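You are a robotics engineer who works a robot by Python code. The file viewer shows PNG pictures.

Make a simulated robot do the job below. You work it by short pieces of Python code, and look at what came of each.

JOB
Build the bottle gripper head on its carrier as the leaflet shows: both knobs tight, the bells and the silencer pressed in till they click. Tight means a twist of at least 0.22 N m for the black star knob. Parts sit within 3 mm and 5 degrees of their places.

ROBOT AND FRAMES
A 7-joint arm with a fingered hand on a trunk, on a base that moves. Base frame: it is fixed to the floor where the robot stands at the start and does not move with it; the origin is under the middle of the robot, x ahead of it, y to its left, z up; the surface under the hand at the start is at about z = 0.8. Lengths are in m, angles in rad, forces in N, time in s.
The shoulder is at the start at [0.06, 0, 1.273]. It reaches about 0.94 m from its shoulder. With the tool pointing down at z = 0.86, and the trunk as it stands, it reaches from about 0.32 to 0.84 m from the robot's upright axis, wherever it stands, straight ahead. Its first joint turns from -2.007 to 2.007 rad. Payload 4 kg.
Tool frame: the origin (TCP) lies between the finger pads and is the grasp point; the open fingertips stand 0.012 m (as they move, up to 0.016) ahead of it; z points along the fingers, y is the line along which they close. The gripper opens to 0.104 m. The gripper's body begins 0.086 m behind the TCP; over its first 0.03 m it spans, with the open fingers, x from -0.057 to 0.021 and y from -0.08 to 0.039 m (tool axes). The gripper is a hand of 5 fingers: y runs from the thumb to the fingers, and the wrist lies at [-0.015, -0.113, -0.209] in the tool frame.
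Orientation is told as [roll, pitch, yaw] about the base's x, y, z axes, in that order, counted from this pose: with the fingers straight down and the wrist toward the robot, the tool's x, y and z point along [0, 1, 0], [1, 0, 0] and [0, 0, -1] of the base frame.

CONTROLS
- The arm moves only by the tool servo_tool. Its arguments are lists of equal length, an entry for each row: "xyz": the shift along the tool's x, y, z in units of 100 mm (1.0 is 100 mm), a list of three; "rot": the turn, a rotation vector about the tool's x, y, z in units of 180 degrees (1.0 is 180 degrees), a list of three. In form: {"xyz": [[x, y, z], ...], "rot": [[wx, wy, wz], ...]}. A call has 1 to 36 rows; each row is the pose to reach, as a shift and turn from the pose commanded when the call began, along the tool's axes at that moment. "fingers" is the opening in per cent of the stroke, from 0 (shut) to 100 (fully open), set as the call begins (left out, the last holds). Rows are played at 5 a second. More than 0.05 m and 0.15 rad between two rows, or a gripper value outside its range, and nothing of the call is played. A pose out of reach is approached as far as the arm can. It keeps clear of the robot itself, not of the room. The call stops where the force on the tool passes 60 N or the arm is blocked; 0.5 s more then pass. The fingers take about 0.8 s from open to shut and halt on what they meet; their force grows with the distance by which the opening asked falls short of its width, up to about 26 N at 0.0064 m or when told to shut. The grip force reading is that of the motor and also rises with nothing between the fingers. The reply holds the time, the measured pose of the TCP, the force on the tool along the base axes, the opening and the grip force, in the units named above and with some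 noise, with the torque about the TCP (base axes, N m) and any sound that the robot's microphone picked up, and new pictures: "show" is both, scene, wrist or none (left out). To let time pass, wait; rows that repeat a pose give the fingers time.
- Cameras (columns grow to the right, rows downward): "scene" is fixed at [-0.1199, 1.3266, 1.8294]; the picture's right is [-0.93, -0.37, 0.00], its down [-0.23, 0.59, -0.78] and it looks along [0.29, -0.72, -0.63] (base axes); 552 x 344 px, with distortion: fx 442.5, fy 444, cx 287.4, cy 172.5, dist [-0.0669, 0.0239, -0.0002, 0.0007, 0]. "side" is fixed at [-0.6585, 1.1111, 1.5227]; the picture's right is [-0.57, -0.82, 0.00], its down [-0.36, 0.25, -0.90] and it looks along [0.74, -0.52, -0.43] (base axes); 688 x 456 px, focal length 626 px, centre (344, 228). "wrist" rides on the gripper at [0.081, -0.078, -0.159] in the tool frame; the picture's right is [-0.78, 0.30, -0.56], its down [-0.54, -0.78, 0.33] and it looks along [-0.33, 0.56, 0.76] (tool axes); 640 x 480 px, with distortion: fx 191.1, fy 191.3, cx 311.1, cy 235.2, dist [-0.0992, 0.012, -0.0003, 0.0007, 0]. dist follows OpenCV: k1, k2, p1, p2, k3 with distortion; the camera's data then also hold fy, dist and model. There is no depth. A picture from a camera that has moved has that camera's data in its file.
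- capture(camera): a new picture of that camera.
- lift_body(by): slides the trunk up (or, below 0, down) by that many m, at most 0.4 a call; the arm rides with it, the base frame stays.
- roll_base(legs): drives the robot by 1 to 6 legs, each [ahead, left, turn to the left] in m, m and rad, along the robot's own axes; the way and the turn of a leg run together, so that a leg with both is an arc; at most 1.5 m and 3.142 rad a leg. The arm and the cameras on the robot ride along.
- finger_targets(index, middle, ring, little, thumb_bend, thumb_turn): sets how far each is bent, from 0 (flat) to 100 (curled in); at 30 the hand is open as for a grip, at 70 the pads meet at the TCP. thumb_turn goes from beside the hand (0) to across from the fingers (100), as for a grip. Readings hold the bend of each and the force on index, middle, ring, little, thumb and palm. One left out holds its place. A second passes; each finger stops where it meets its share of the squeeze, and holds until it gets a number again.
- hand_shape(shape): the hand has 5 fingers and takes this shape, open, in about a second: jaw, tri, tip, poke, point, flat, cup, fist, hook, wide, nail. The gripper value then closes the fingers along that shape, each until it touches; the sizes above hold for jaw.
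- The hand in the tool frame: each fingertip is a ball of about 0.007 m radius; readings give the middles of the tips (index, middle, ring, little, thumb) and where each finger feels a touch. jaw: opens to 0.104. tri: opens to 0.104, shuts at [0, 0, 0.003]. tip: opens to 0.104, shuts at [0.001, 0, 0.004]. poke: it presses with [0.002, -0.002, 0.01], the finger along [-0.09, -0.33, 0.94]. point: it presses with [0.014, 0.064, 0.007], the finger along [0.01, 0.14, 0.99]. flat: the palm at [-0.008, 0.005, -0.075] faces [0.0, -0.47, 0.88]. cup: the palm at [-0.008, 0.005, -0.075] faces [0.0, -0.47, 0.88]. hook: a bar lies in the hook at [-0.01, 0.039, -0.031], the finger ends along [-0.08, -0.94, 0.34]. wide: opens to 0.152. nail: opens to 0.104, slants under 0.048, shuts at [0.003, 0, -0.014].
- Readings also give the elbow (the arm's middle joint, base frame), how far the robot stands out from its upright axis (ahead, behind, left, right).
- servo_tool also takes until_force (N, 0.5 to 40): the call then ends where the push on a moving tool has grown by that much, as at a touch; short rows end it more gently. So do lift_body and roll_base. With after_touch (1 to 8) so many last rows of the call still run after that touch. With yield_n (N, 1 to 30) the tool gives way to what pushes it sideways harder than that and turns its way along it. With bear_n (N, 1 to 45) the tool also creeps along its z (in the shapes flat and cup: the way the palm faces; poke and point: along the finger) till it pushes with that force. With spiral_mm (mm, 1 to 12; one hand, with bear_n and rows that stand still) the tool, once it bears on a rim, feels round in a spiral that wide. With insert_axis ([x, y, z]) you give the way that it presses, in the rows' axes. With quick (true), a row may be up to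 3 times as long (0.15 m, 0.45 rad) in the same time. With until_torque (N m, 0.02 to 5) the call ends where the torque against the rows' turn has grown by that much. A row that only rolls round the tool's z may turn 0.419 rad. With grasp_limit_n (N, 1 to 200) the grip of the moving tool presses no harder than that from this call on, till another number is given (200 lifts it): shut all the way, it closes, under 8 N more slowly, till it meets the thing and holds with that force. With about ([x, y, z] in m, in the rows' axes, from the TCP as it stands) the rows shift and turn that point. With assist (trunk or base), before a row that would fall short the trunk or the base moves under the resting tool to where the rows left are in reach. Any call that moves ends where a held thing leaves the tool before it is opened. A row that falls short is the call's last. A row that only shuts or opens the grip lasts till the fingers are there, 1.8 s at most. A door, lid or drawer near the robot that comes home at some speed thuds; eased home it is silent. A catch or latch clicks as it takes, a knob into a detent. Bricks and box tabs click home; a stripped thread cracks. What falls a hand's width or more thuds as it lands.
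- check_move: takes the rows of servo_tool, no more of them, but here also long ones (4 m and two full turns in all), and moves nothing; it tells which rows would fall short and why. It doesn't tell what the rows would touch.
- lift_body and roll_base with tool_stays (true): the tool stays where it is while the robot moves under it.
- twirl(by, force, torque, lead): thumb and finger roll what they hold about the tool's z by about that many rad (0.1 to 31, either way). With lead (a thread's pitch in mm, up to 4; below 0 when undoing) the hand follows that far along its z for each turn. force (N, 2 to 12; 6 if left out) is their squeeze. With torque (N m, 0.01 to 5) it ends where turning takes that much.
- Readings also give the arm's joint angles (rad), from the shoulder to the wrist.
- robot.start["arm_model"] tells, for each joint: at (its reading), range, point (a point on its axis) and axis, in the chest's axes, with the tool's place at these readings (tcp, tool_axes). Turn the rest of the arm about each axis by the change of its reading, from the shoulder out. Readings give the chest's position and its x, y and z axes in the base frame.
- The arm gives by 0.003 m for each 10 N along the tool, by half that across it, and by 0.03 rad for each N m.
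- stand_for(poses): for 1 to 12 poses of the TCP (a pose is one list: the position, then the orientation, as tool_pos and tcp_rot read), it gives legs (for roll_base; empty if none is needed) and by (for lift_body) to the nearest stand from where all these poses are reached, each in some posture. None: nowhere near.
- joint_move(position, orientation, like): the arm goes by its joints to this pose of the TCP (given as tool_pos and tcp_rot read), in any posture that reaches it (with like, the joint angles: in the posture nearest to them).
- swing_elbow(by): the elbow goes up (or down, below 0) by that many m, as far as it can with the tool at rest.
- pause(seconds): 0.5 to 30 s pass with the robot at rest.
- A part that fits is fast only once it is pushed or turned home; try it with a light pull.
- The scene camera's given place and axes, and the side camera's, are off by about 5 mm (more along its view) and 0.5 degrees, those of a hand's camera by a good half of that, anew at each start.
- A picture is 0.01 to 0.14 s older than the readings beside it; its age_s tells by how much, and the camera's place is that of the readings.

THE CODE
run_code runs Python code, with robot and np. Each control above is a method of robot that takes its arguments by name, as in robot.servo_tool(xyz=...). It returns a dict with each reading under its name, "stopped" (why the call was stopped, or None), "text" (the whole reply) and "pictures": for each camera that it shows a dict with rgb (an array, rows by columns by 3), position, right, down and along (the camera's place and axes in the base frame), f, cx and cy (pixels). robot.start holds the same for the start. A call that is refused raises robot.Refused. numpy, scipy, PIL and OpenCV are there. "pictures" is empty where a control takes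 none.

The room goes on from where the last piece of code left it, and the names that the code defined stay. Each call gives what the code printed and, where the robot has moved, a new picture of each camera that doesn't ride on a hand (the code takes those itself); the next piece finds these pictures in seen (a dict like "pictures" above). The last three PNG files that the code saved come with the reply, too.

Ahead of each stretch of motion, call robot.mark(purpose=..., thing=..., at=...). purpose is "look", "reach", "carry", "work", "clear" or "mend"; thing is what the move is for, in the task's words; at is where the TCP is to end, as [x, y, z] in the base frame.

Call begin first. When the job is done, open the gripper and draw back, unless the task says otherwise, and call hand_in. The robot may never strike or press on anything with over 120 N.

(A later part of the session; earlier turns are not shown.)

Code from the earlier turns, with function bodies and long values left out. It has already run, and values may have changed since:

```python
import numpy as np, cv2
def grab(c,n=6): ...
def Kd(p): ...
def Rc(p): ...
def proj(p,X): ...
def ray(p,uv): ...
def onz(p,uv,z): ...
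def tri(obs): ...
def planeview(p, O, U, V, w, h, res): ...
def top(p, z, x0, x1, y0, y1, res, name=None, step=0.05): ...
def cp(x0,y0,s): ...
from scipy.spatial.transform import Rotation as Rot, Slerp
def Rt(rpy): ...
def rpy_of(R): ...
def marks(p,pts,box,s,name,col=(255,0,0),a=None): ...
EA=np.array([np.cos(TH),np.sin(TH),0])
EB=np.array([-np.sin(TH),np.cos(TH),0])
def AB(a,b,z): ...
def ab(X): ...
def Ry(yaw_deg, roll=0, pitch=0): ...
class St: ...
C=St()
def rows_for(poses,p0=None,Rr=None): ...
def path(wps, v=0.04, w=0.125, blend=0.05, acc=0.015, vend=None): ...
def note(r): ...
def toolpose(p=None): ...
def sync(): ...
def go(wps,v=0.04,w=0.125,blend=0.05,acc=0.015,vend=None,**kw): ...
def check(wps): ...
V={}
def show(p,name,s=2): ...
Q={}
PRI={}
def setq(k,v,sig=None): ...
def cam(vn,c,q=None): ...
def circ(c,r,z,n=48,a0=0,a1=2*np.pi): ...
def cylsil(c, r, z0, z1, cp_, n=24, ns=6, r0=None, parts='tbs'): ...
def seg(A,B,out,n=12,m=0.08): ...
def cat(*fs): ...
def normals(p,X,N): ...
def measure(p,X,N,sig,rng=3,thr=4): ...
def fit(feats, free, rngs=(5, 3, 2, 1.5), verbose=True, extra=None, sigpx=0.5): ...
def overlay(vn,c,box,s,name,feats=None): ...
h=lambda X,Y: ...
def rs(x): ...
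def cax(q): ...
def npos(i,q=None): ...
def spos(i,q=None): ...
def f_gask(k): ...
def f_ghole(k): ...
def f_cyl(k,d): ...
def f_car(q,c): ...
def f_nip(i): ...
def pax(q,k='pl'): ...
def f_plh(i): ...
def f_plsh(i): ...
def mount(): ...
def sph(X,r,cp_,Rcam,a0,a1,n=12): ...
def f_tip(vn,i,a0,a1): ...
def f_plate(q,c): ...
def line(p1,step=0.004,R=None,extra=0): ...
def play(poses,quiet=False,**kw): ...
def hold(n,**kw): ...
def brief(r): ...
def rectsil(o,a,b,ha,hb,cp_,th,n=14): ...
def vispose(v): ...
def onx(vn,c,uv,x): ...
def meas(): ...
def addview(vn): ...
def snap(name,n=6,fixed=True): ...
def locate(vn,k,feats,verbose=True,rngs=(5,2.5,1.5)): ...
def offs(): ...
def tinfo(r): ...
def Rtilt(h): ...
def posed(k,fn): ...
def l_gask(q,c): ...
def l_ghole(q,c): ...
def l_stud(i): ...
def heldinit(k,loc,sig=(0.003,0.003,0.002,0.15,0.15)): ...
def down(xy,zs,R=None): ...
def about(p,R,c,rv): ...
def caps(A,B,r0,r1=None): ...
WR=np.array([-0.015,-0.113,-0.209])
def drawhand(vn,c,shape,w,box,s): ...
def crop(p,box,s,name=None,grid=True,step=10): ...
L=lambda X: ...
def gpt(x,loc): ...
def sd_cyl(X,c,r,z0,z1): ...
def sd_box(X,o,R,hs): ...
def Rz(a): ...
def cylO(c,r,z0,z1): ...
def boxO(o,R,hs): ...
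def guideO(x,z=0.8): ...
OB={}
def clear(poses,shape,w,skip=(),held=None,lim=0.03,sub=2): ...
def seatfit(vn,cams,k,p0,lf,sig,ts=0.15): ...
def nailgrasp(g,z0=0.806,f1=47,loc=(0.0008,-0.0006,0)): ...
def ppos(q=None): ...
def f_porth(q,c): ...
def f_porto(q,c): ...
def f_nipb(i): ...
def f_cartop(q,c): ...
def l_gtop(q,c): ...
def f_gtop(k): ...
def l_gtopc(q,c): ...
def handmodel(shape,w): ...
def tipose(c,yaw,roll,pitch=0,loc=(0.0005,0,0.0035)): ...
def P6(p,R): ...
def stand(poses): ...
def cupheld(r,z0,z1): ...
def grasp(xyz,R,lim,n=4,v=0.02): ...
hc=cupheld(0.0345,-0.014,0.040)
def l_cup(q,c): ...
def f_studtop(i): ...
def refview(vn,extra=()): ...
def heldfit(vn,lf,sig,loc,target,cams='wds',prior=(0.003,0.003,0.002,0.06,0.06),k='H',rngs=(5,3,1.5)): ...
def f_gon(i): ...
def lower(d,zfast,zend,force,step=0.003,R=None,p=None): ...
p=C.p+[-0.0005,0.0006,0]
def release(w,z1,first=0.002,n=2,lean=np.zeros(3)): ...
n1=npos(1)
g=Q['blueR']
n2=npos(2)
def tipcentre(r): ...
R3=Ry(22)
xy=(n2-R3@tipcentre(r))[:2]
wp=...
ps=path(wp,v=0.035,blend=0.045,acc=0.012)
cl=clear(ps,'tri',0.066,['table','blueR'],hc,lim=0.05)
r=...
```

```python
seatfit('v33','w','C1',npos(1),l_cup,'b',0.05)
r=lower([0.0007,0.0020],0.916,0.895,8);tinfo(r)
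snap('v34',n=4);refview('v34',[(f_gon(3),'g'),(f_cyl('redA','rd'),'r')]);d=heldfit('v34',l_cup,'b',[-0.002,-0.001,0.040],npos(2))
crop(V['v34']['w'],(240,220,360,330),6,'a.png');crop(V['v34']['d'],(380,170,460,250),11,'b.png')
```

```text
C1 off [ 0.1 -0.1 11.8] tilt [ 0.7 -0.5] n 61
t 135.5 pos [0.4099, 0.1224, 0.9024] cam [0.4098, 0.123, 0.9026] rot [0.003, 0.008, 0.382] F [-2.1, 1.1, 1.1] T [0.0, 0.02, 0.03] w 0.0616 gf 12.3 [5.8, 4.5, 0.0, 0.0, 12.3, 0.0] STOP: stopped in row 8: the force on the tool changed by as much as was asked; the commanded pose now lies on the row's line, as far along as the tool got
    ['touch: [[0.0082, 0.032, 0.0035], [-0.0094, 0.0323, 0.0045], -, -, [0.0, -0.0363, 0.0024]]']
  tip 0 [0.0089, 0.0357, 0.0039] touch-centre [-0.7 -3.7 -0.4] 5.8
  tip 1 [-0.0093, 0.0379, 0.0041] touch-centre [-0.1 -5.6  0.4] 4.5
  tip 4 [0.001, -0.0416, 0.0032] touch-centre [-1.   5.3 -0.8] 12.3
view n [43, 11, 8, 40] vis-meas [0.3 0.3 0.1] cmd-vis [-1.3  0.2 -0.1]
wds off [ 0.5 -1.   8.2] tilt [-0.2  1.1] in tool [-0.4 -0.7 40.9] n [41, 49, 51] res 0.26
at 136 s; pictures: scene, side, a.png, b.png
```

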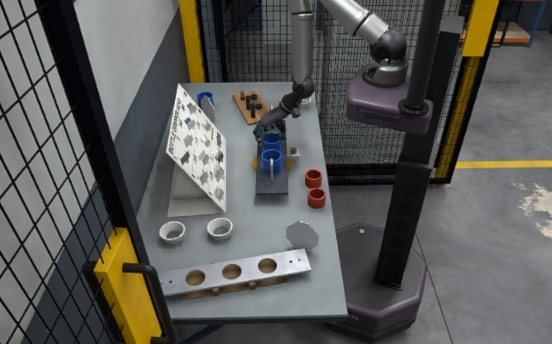

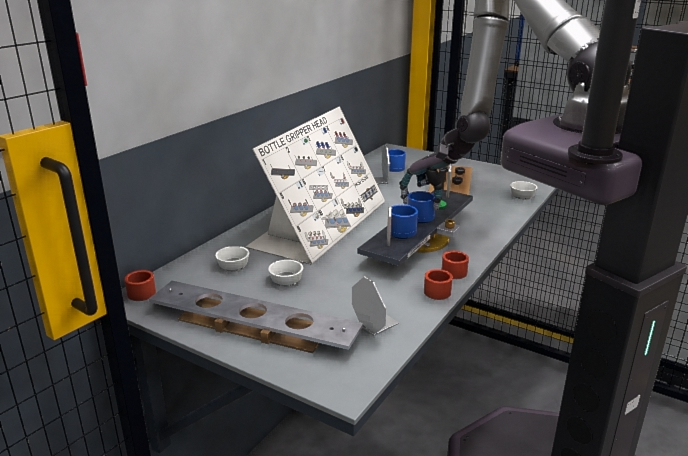

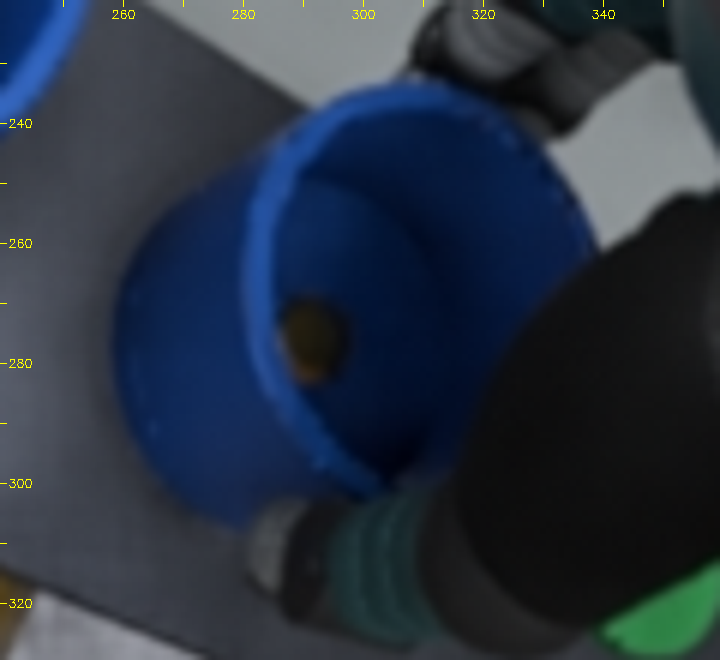

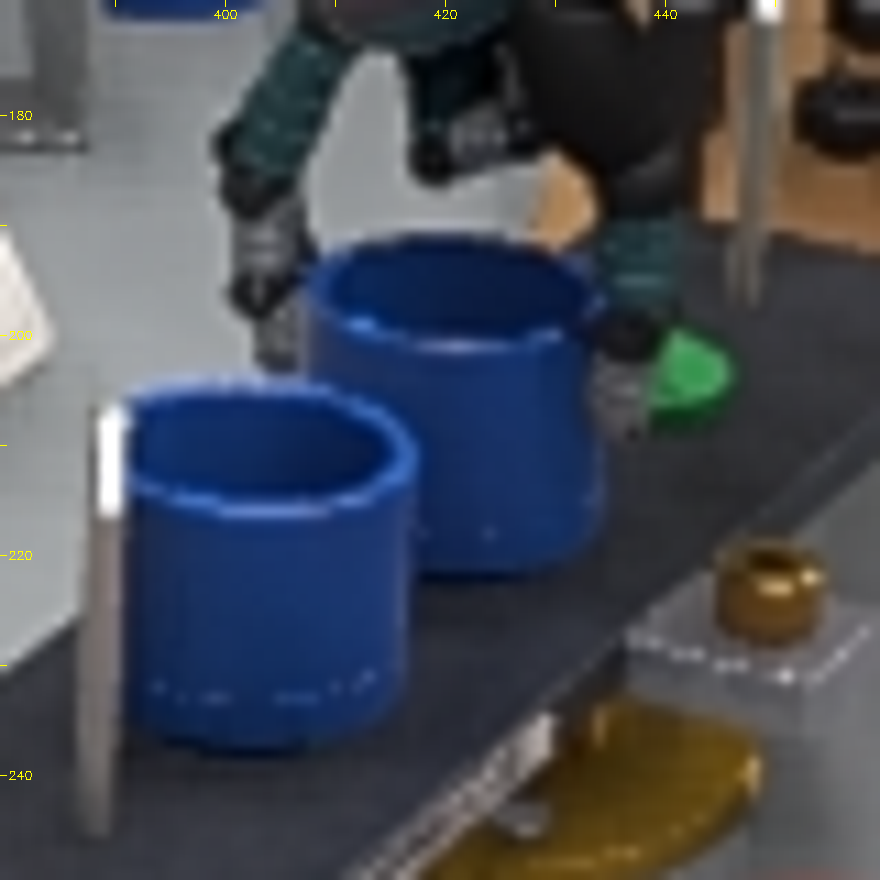

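```python
OB.pop('blueR');OB['cup2']=cylO(npos(2),0.0345,0.86,0.9165)
def after_body(r,p0,R0_):
    note(r);brief(r);pm,Rm=meas();dR=Rot.from_matrix(Rm@R0_.T).as_rotvec()
    C.R=Rz(dR[2])@C.R;C.p=C.p+(pm-p0);print(r['robot x, y, heading'],r['chest position'])
def roll(legs):
    p0,R0_=meas();r=robot.roll_base(legs=legs);after_body(r,p0,R0_);return r
def lift(by):
    p0,R0_=meas();r=robot.lift_body(by=by);after_body(r,p0,R0_);return r
n2=npos(2);robot.mark(purpose='clear',thing='blue cup',at=[n2[0],n2[1],0.95])
release(84,0)
g=Q['blueF'];robot.mark(purpose='reach',thing='blue cup',at=[g[0],g[1],0.84])
wp=[(np.r_[C.p[:2],1.01],Ry(20)),(AB(0.50,-0.33,1.01),Ry(-5))]
ps=path(wp,v=0.035,blend=0.05,acc=0.012);cl=clear(ps,'tri',0.088,['table'],lim=0.06);print(len(ps),cl)
r=play(ps)
r=roll([[0.07,0,0]])
wp=[(np.r_[g,0.99],Ry(-10)),(np.r_[g,0.88],Ry(-10))]
ps=path(wp,v=0.035,blend=0.05,acc=0.012);cl=clear(ps,'tri',0.088,['table'],lim=0.06);print(len(ps),cl,check(wp+[(np.r_[g,0.84],Ry(-10))]))
snap('v35');show(V['v35']['w'],'a.png')
```

```text
14 [('cup2', 8, 'thumb', 0), ('port', 35, 'thumb', 0), ('stud2', 47, 'thumb', 9), ('carrier', 50, 'index', 0), ('nip2', 52, 'middle', 0)]
t 140.9 pos [0.5902, -0.1088, 1.0088] cam [0.5892, -0.1103, 1.009] rot [0.003, 0.006, -0.089] F [0.3, 0.2, 0.0] T [-0.01, 0.0, 0.0] w 0.0888 gf 0.0 [0.0, 0.1, 0.0, 0.0, 0.1, 0.0]  
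t 142.3 pos [0.6614, -0.1086, 1.009] cam [0.6626, -0.1084, 1.0091] rot [0.002, 0.008, -0.088] F [0.1, 0.8, -0.2] T [0.0, 0.0, 0.03] w 0.0888 gf 0.1 [0.0, 0.0, 0.0, 0.0, 0.0, 0.0]  
[0.0684, -0.0004, 0.004] [0.0723, 0.0009, 1.2714]
11 [('blueF', 20, 'index', 10), ('gd2', 59, 'thumb', 10)] every row is in reach
fingertips at the last pose, as now bent (base frame): [[0.902, -0.156, 0.834], [0.899, -0.173, 0.834], [0.839, -0.18, 0.894], [0.835, -0.19, 0.899], [0.799, -0.147, 0.835]]
at 142 s; pictures: scene, side, a.png
```

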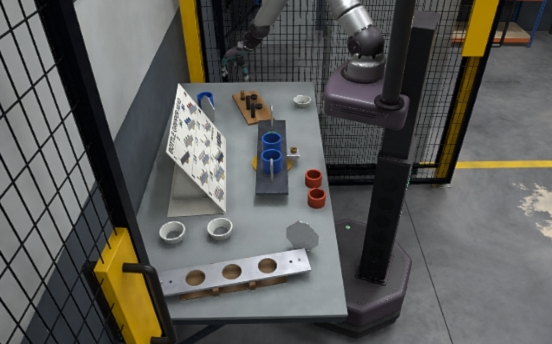

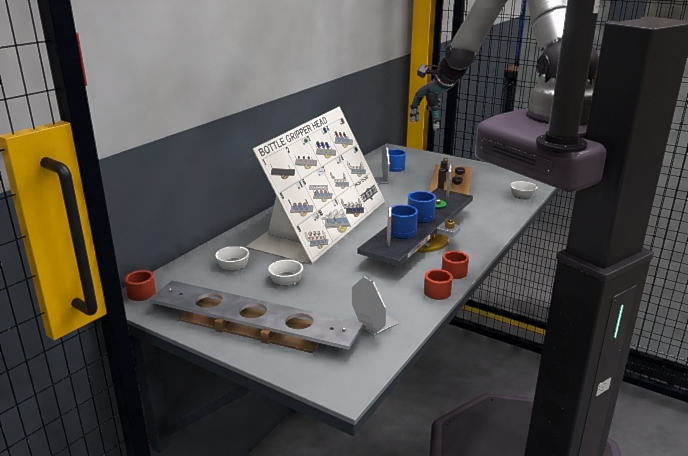

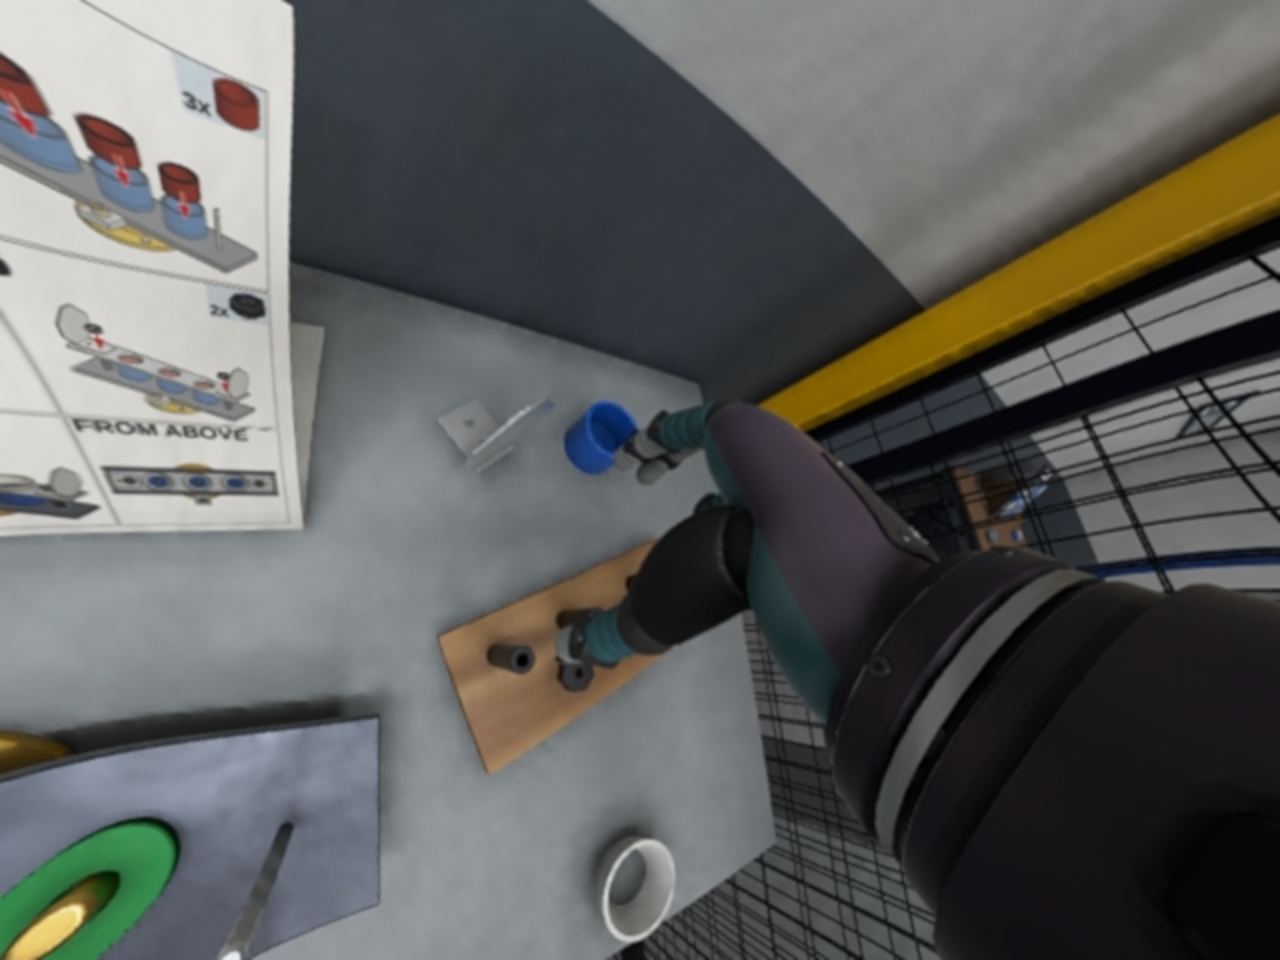

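```python
PRI['v_v35']=(PRI['v_v35'][0],np.r_[[.004]*3,[.004]*3])
fit([('v35','w',f_car,'k'),('v35','w',f_gon(3),'g'),('v35','w',f_cyl('blueF','bd'),'b')],['v_v35','blueF'],rngs=(5,3,1.5));print(((vispose('v35')[0]-meas()[0])*1000).round(1))
g=Q['blueF']
wp=[(np.r_[g,0.99],Ry(-10)),(np.r_[g,0.88],Ry(-10))]
r=go(wp,v=0.035,blend=0.05,acc=0.012)
snap('v36');g0=Q['blueF'].copy();locate('v36','blueF',[(f_cyl('blueF','bd'),'b')]);print(Q['blueF']-g0)
overlay('v36','w',(20,130,420,460),3,'a.png')
```

```text
n 64 med|e| 0.16
  v_v35 [-0.0026  0.0011 -0.0006  0.0021 -0.0002 -0.0011] +- [1.1 1.1 0.9 2.8 3.2 3.5]
  blueF [ 0.8484 -0.1531] +- [1.3 1.3]
[-0.6  2.1 -1.2]
t 145.8 pos [0.8479, -0.1538, 0.8784] cam [0.8475, -0.1541, 0.8793] rot [0.002, 0.004, -0.178] F [-1.0, -0.2, 0.1] T [0.03, 0.02, 0.01] w 0.0888 gf 0.1 [0.0, 0.0, 0.0, 0.0, 0.1, 0.0]  
n 46 med|e| 0.213
  blueF [ 0.8483 -0.1564] +- [0.1 0.2]
[-0.00012485 -0.00331964]
at 146 s; pictures: scene, side, a.png
```

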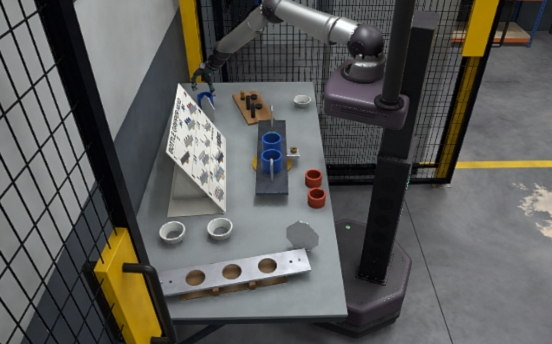

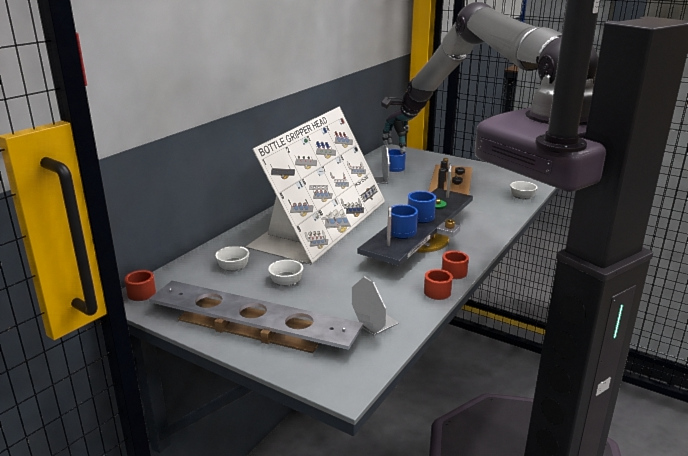

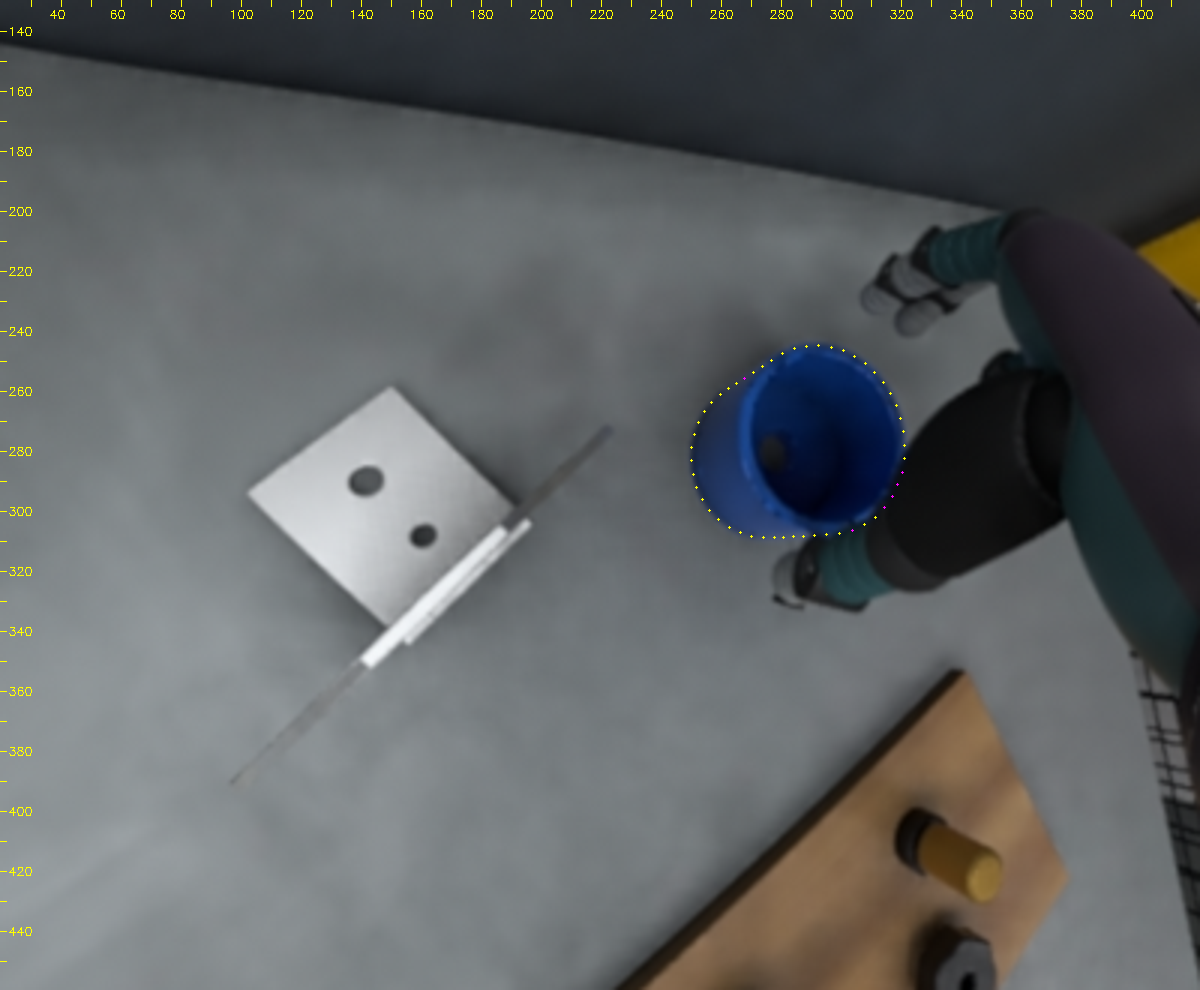

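```python
r=grasp(np.r_[Q['blueF'],0.840],Ry(-10),12)
n3=npos(3);robot.mark(purpose='carry',thing='blue cup',at=[n3[0],n3[1],0.90])
R3=Ry(20);xy=(n3-R3@tipcentre(r))[:2]
wp=[(np.r_[C.p[:2],0.94],Ry(-10)),(AB(0.62,-0.39,1.03),Ry(-3)),(np.r_[xy,1.035]+EB*0.003,R3),(np.r_[xy,0.96],R3),(np.r_[xy,0.922],R3)]
ps=path(wp,v=0.035,blend=0.045,acc=0.012);cl=clear(ps,'tri',0.066,['table','blueF'],hc,lim=0.05);print(len(ps),cl,check(wp))
if r['finger forces'][4]>5 and min(x[1] for x in cl)>7:
    r=play(ps);tinfo(r)
def f_cupon(i): return lambda q,c: cylsil(npos(i,q),q['bd'][0],q['car'][3]+0.0085,q['car'][3]+0.063,c,parts='ts')
snap('v37',n=4);refview('v37',[(f_cupon(2),'b')])
for cams in('w','wds'): d=heldfit('v37',l_cup,'b',tipcentre(r)+[0,0,0.040],npos(3),cams)
overlay('v37','w',(60,120,420,400),3,'a.png')
```

```text
t 149.3 pos [0.8491, -0.1567, 0.84] cam [0.8476, -0.1581, 0.8391] rot [0.0, 0.004, -0.178] F [0.5, 0.6, -0.5] T [-0.03, 0.01, 0.0] w 0.0626 gf 12.2 [5.6, 6.2, 0.0, 0.0, 11.4, 0.0]  
    ['mean force: [0.19, -0.08, -0.07]', 'touch: [[0.0084, 0.0328, 0.004], [-0.0071, 0.0319, 0.0033], -, -, [0.0003, -0.0363, 0.0028]]']
  tip 0 [0.0089, 0.0368, 0.004] touch-centre [-0.5 -4.   0. ] 5.6
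  tip 1 [-0.0076, 0.0358, 0.004] touch-centre [ 0.5 -3.9 -0.7] 6.2
  tip 4 [0.0012, -0.0409, 0.003] touch-centre [-0.9  4.6 -0.2] 11.4
22 [('nip3', 18, 'held', 21), ('stud2', 20, 'little', 21), ('carrier', 28, 'held', 21), ('cup2', 31, 'held', 19.5), ('gd2', 35, 'held', 3.5)] every row is in reach
fingertips at the last pose, as now bent (base frame): [[0.481, 0.053, 0.918], [0.486, 0.037, 0.918], [0.452, 0.006, 0.985], [0.456, -0.004, 0.99], [0.411, 0.019, 0.92]]
t 154.2 pos [0.4488, 0.0324, 0.923] cam [0.4497, 0.0325, 0.9233] rot [0.009, 0.001, 0.342] F [-0.4, 0.2, -1.7] T [-0.01, 0.0, 0.0] w 0.0622 gf 12.4 [5.6, 5.9, 0.0, 0.0, 11.1, 0.0]  
    ['touch: [[0.008, 0.0337, 0.0041], [-0.0069, 0.0322, 0.0033], -, -, [0.0013, -0.0362, 0.0029]]']
  tip 0 [0.0089, 0.0368, 0.004] touch-centre [-0.9 -3.1  0.1] 5.6
  tip 1 [-0.0076, 0.0358, 0.004] touch-centre [ 0.7 -3.6 -0.7] 5.9
  tip 4 [0.0012, -0.0409, 0.003] touch-centre [ 0.1  4.7 -0.1] 11.1
view n [39, 7, 32] vis-meas [ 0.   1.7 -1.2] cmd-vis [ 0.1 -2.3  0.1]
w off [-1.2  7.2 28.6] tilt [2.3 2. ] in tool [ 3.1 -1.1 39.8] n [42] res 0.18
wds off [-1.   7.  29.5] tilt [ 1.5 -0.6] in tool [ 2.9 -1.  39. ] n [42, 53, 57] res 0.21
at 154 s; pictures: scene, side, a.png
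```

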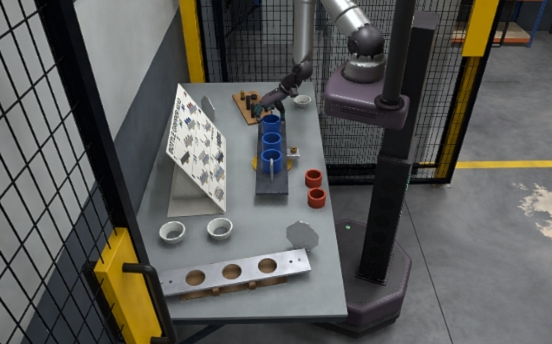

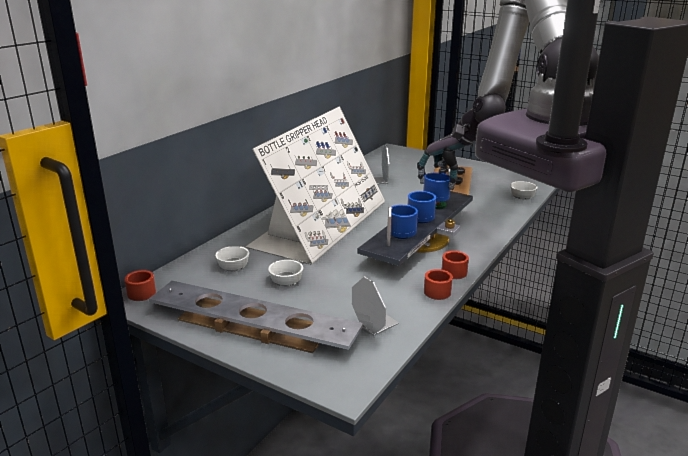

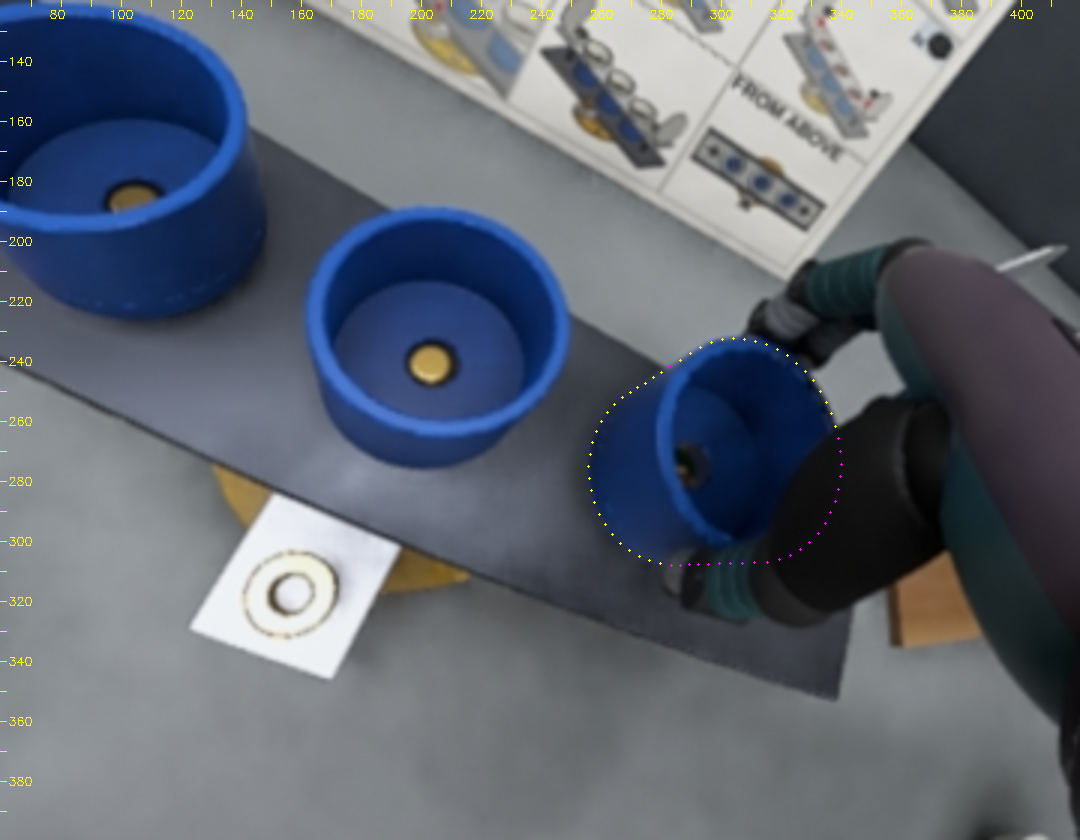

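```python
r=lower([-0.0008,0.0067],0.916,0.895,8);tinfo(r)
snap('v38',n=4);refview('v38',[(f_cupon(2),'b')]);d=heldfit('v38',l_cup,'b',[0.003,-0.001,0.040],npos(3))
crop(V['v38']['w'],(240,220,360,330),6,'a.png');crop(V['v38']['d'],(380,160,470,250),10,'b.png')
```

```text
t 156.6 pos [0.4492, 0.0263, 0.9034] cam [0.4502, 0.0266, 0.9036] rot [0.01, 0.001, 0.346] F [0.1, 0.6, -0.2] T [0.02, 0.03, -0.01] w 0.0617 gf 12.1 [5.7, 6.0, 0.0, 0.1, 11.0, 0.0] STOP: stopped in row 8: the force on the tool changed by as much as was asked; the commanded pose now lies on the row's line, as far along as the tool got
    ['touch: [[0.0082, 0.0321, 0.0039], [-0.0076, 0.0307, 0.0042], -, -, [0.0022, -0.0349, 0.0026]]']
  tip 0 [0.0089, 0.0368, 0.004] touch-centre [-0.7 -4.7 -0.1] 5.7
  tip 1 [-0.0076, 0.0358, 0.004] touch-centre [ 0.  -5.1  0.2] 6.0
  tip 4 [0.0012, -0.0409, 0.003] touch-centre [ 1.   6.  -0.4] 11.0
view n [37, 12, 28] vis-meas [ 0.2  0.9 -0.8] cmd-vis [ 0.4 -2.1  0.7]
wds off [-0.2 -1.3  8.7] tilt [-0.3  0.4] in tool [ 1.5 -1.2 40.4] n [42, 52, 50] res 0.2
at 157 s; pictures: scene, side, a.png, b.png
```

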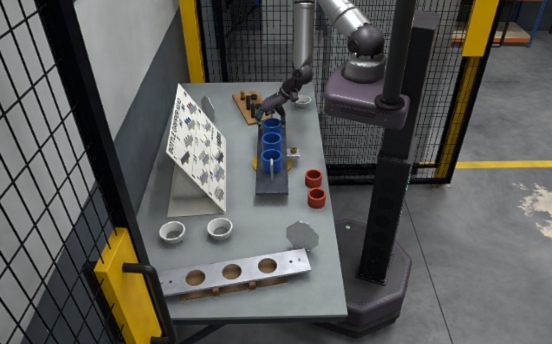

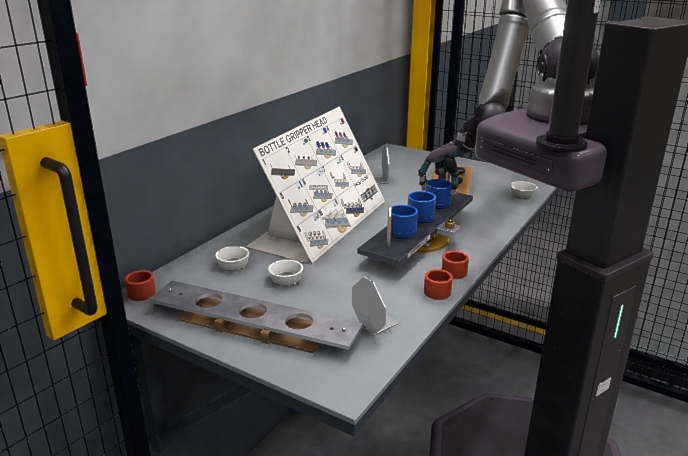

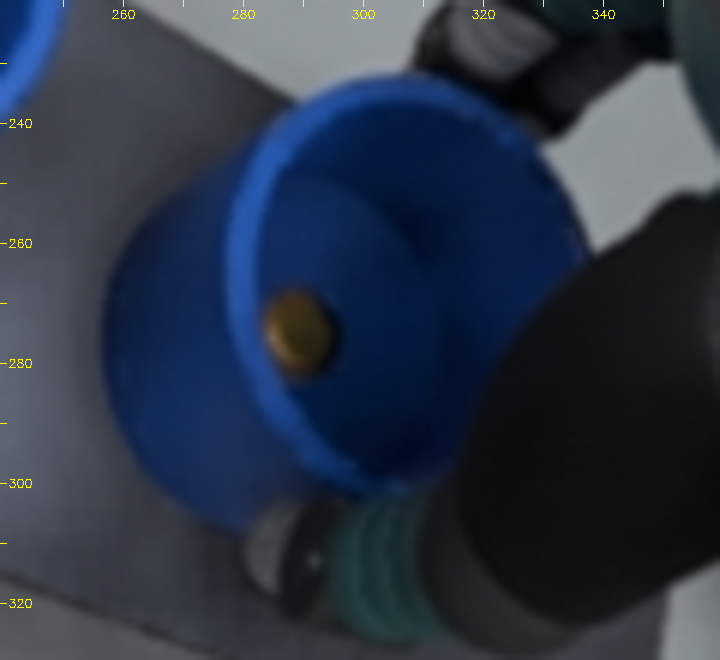

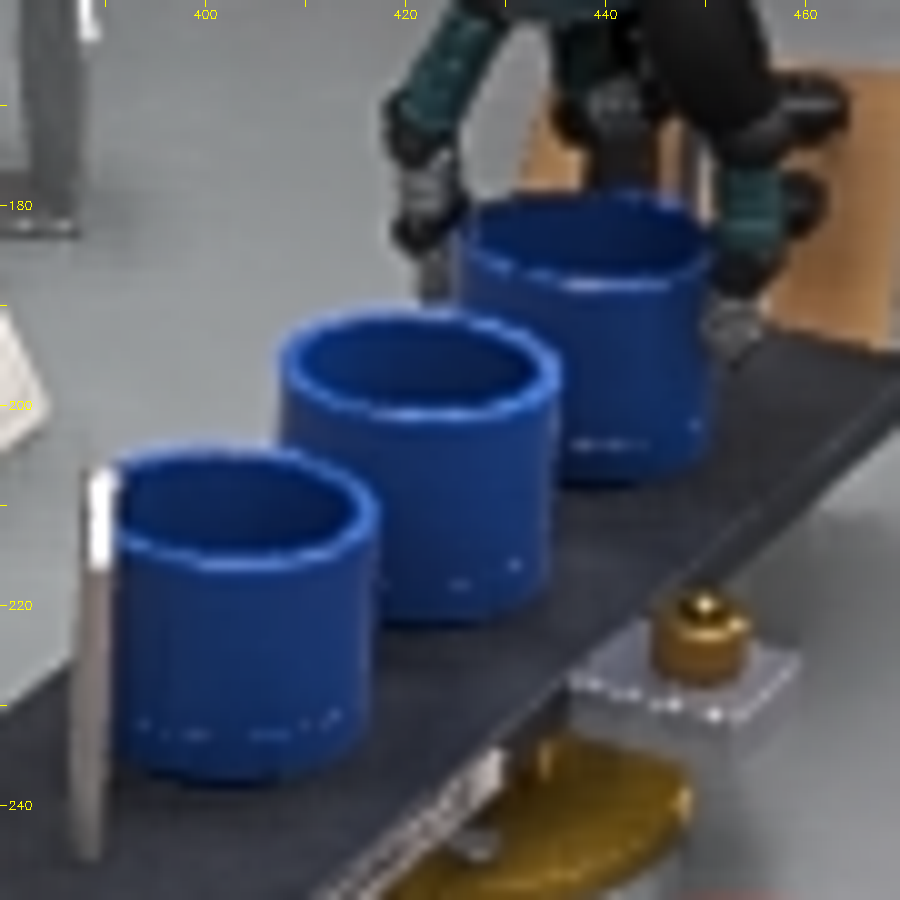

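```python
OB.pop('blueF');OB['cup3']=cylO(npos(3),0.0345,0.86,0.9165)
cC=np.r_[Q['redC'],0.8335]
for roll_ in(-10,-16,-22):
  for y in(95,105,113,122):
    p,R=tipose(cC,y,roll_,0,(0,0,0.004));W=p+R@WR
    print(roll_,y,clear([(p+[0,0,dz],R) for dz in(0,0.02,0.04)],'tri',0.075,['table','redC']),'self',clear([(p,R)],'tri',0.056,[k for k in OB if k!='redC']),'dist',np.linalg.norm(W-[0.11,0.30,1.273]).round(3))
def f_cupin(i): 
    def f(q,c):
        X,N=circ(npos(i,q),q['ci'][0],q['ci'][1],40);return X,-N
    return f
def f_cupout(i): return lambda q,c: circ(npos(i,q),q['ci'][2],q['ci'][1],40)
setq('ci',[0.0305,0.916,0.0344],0.003)
fit([(v,'w',f(i),s) for v,i in[('v33',1),('v34',1),('v37',2),('v38',2)] for f,s in[(f_cupin,'l'),(f_cupout,'b')]]+[('v38','d',f_cupin(i),'l') for i in(1,2)],['ci'],rngs=(3,1.5))
overlay('v37','w',(150,180,260,285),9,'a.png')
```

```text
-10 95 [('wall', -2, 'palm', 0)] self [('redC', -2, 'thumb', 0)] dist 0.62
-10 105 [('wall', 1, 'palm', 0)] self [('redC', -2, 'thumb', 0)] dist 0.634
-10 113 [('wall', 3, 'little', 0)] self [('redC', -2, 'thumb', 0)] dist 0.647
-10 122 [('wall', 6, 'little', 0)] self [('redC', -2, 'thumb', 0)] dist 0.662
-16 95 [('wall', 6, 'little', 0)] self [('redC', -2, 'thumb', 0)] dist 0.605
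-16 105 [('wall', 7, 'little', 0)] self [('redC', -2, 'thumb', 0)] dist 0.617
-16 113 [('wall', 9, 'little', 0)] self [('redC', -2, 'thumb', 0)] dist 0.628
-16 122 [('wall', 12, 'little', 0)] self [('redC', -2, 'thumb', 0)] dist 0.643
-22 95 [('wall', 12, 'little', 0), ('plate', 30, 'thumb', 0)] self [('redC', -2, 'thumb', 0)] dist 0.592
-22 105 [('wall', 14, 'little', 0)] self [('redC', -2, 'thumb', 0)] dist 0.601
-22 113 [('wall', 15, 'little', 0)] self [('redC', -2, 'thumb', 0)] dist 0.611
-22 122 [('wall', 18, 'little', 0)] self [('redC', -2, 'thumb', 0)] dist 0.625
n 398 med|e| 0.418
  ci [0.0305 0.9171 0.0349] +- [0.  0.1 0. ]
at 157 s; pictures: a.png
```

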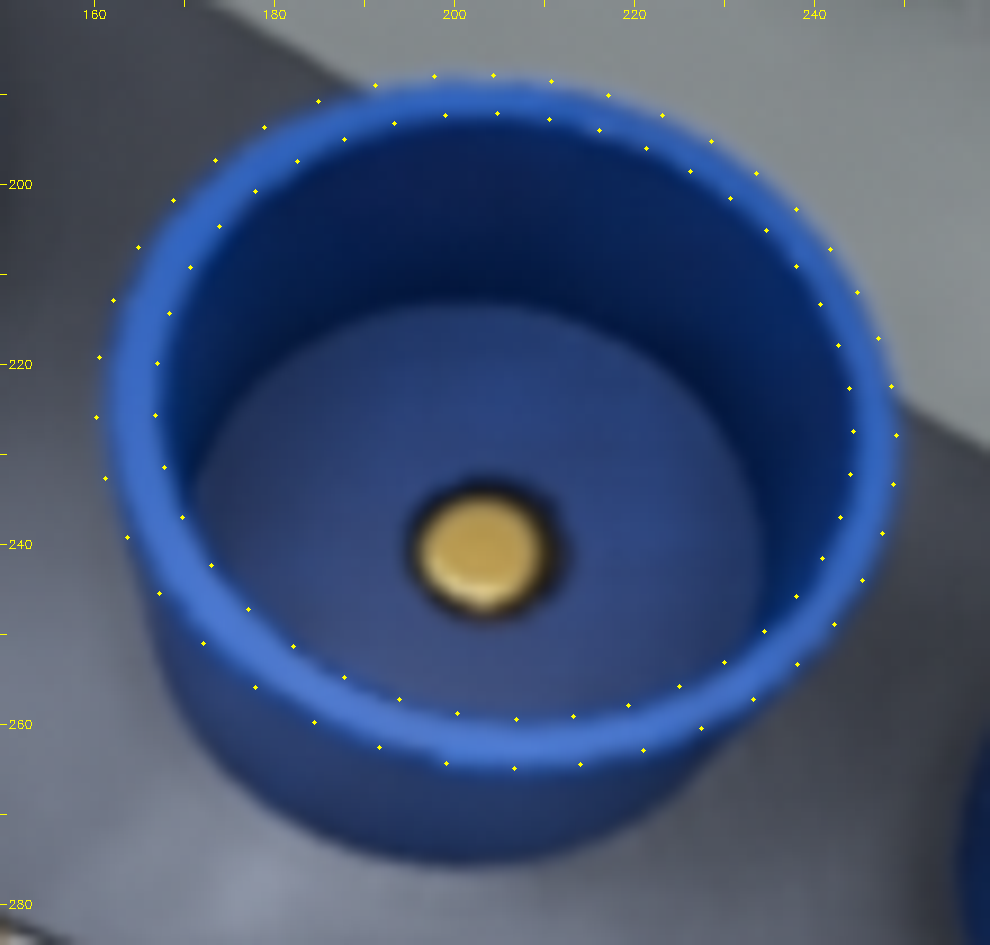

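```python
n3=npos(3);robot.mark(purpose='clear',thing='blue cup',at=[n3[0],n3[1],0.95])
release(84,0)
cC=np.r_[Q['redC'],0.8325];pC,RCc=tipose(cC,106,-18,0,(0,0,0.004))
robot.mark(purpose='reach',thing='red liner',at=pC.tolist())
wp=[(np.r_[C.p[:2],0.95],C.R),(np.r_[C.p[:2],1.025]+[0.01,0.02,0],Ry(35))]
ps=path(wp,v=0.035,blend=0.03,acc=0.012);cl=clear(ps,'tri',0.088,['table'],lim=0.06);print(len(ps),cl)
pe=ps[-1];print(clear([(pe[0]+np.array([-0.02,0.3,0])*t,pe[1]) for t in np.linspace(0,1,15)],'tri',0.088,['table'],lim=0.08))
r=play(ps)
r=roll([[-0.02,0.30,0]])
wp=[(AB(0.60,0.42,1.02),Ry(80,-8)),(pC*[1,1,0]-EA*0.03+[0,0,0.95],RCc),(pC*[1,1,0]-EA*0.004+[0,0,0.885],RCc)]
ps=path(wp,v=0.035,blend=0.06,acc=0.01);cl=clear(ps,'tri',0.08,['table'],lim=0.09);print(len(ps),cl,check(wp+[(pC,RCc)]),r['elbow'])
```

```text
6 [('cup3', 9, 'thumb', 0), ('stud2', 11, 'little', 0), ('carrier', 50, 'index', 0), ('nip3', 51, 'index', 0)]
[('stud1', 80, 'thumb', 12.5)]
t 159.2 pos [0.4615, 0.0463, 1.0234] cam [0.4625, 0.0457, 1.0242] rot [0.002, 0.001, 0.605] F [0.5, -0.5, -0.1] T [0.0, 0.0, -0.03] w 0.0898 gf 0.1 [0.0, 0.1, 0.0, 0.1, 0.0, 0.1]  
t 161.6 pos [0.4415, 0.3425, 1.025] cam [0.4419, 0.3417, 1.0243] rot [0.004, 0.001, 0.605] F [0.0, 0.4, -0.3] T [0.0, 0.01, 0.0] w 0.0898 gf 0.1 [0.0, 0.1, 0.1, 0.0, 0.1, 0.0]  
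[0.0498, 0.2915, -0.003] [0.0526, 0.295, 1.2726]
20 [('wall', 14, 'little', 19), ('redC', 34, 'index', 19), ('plate', 61, 'thumb', 19), ('leaflet', 76, 'middle', 2.5), ('stud1', 90, 'thumb', 0)] every row is in reach
fingertips at the last pose, as now bent (base frame): [[0.535, 0.846, 0.829], [0.551, 0.85, 0.834], [0.564, 0.793, 0.896], [0.573, 0.795, 0.906], [0.571, 0.749, 0.832]] [0.2634, 0.148, 1.5497]
at 162 s; pictures: scene, side
```

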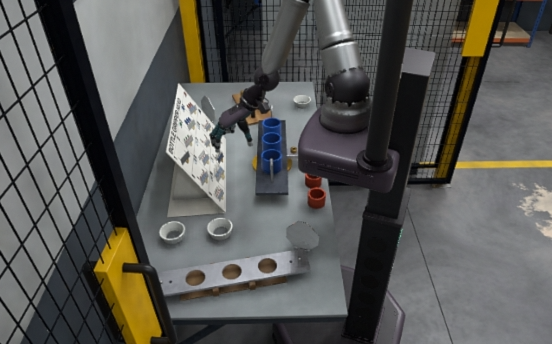

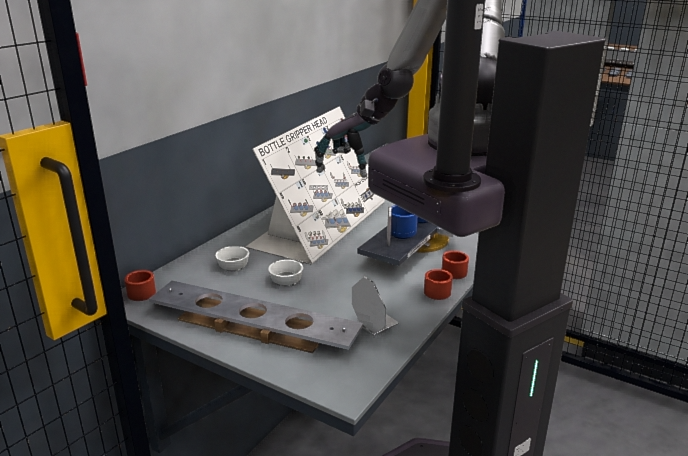

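```python
def armclear(r,lim=0.12):
    p,R=np.array(r['tool_pos']),Rt(r['tcp_rot']);W=p+R@WR;E=np.array(r['elbow']);ch=np.array(r['chest position']);S=ch+np.array(r['chest axes'][0])*0.059
    Sp=np.vstack([caps(W,E,0.04,0.05),caps(E,S,0.05)]);return [(k,int(1000*(f(Sp[:,:3])-Sp[:,3]).min())) for k,f in OB.items() if (f(Sp[:,:3])-Sp[:,3]).min()<lim]
wp=[(AB(0.60,0.42,1.02),Ry(80,-8)),(pC*[1,1,0]-EA*0.06+[0,0,0.96],Ry(103,-17)),(pC*[1,1,0]-EA*0.022+[0,0,0.90],RCc)]
r=go(wp,v=0.032,blend=0.06,acc=0.01,fingers=72);print(r['elbow'],armclear(r),r['joint angles'])
snap('v39');g0=Q['redC'].copy();locate('v39','redC',[(f_cyl('redC','rd'),'r')]);print(Q['redC']-g0,ab(np.r_[Q['redC'],0]))
overlay('v39','w',(100,100,460,400),3,'a.png');crop(V['v39']['d'],(100,150,330,330),5,'b.png')
```

```text
t 166.2 pos [0.5349, 0.7893, 0.9003] cam [0.5344, 0.7906, 0.9] rot [-0.31, -0.001, 1.838] F [-0.3, -0.6, 0.7] T [-0.03, -0.01, 0.03] w 0.074 gf 0.0 [0.0, 0.0, 0.0, 0.1, 0.0, 0.1]  
[0.4383, 0.4055, 1.323] [('wall', 91)] [-0.318, 1.421, 0.752, 1.222, -0.531, 0.215, -1.124]
n 52 med|e| 0.154
  redC [0.5516 0.7983] +- [0.2 0.2]
[-0.00130891 -0.00034338] [0.8196 0.5193 0.    ]
at 166 s; pictures: scene, side, a.png, b.png
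```

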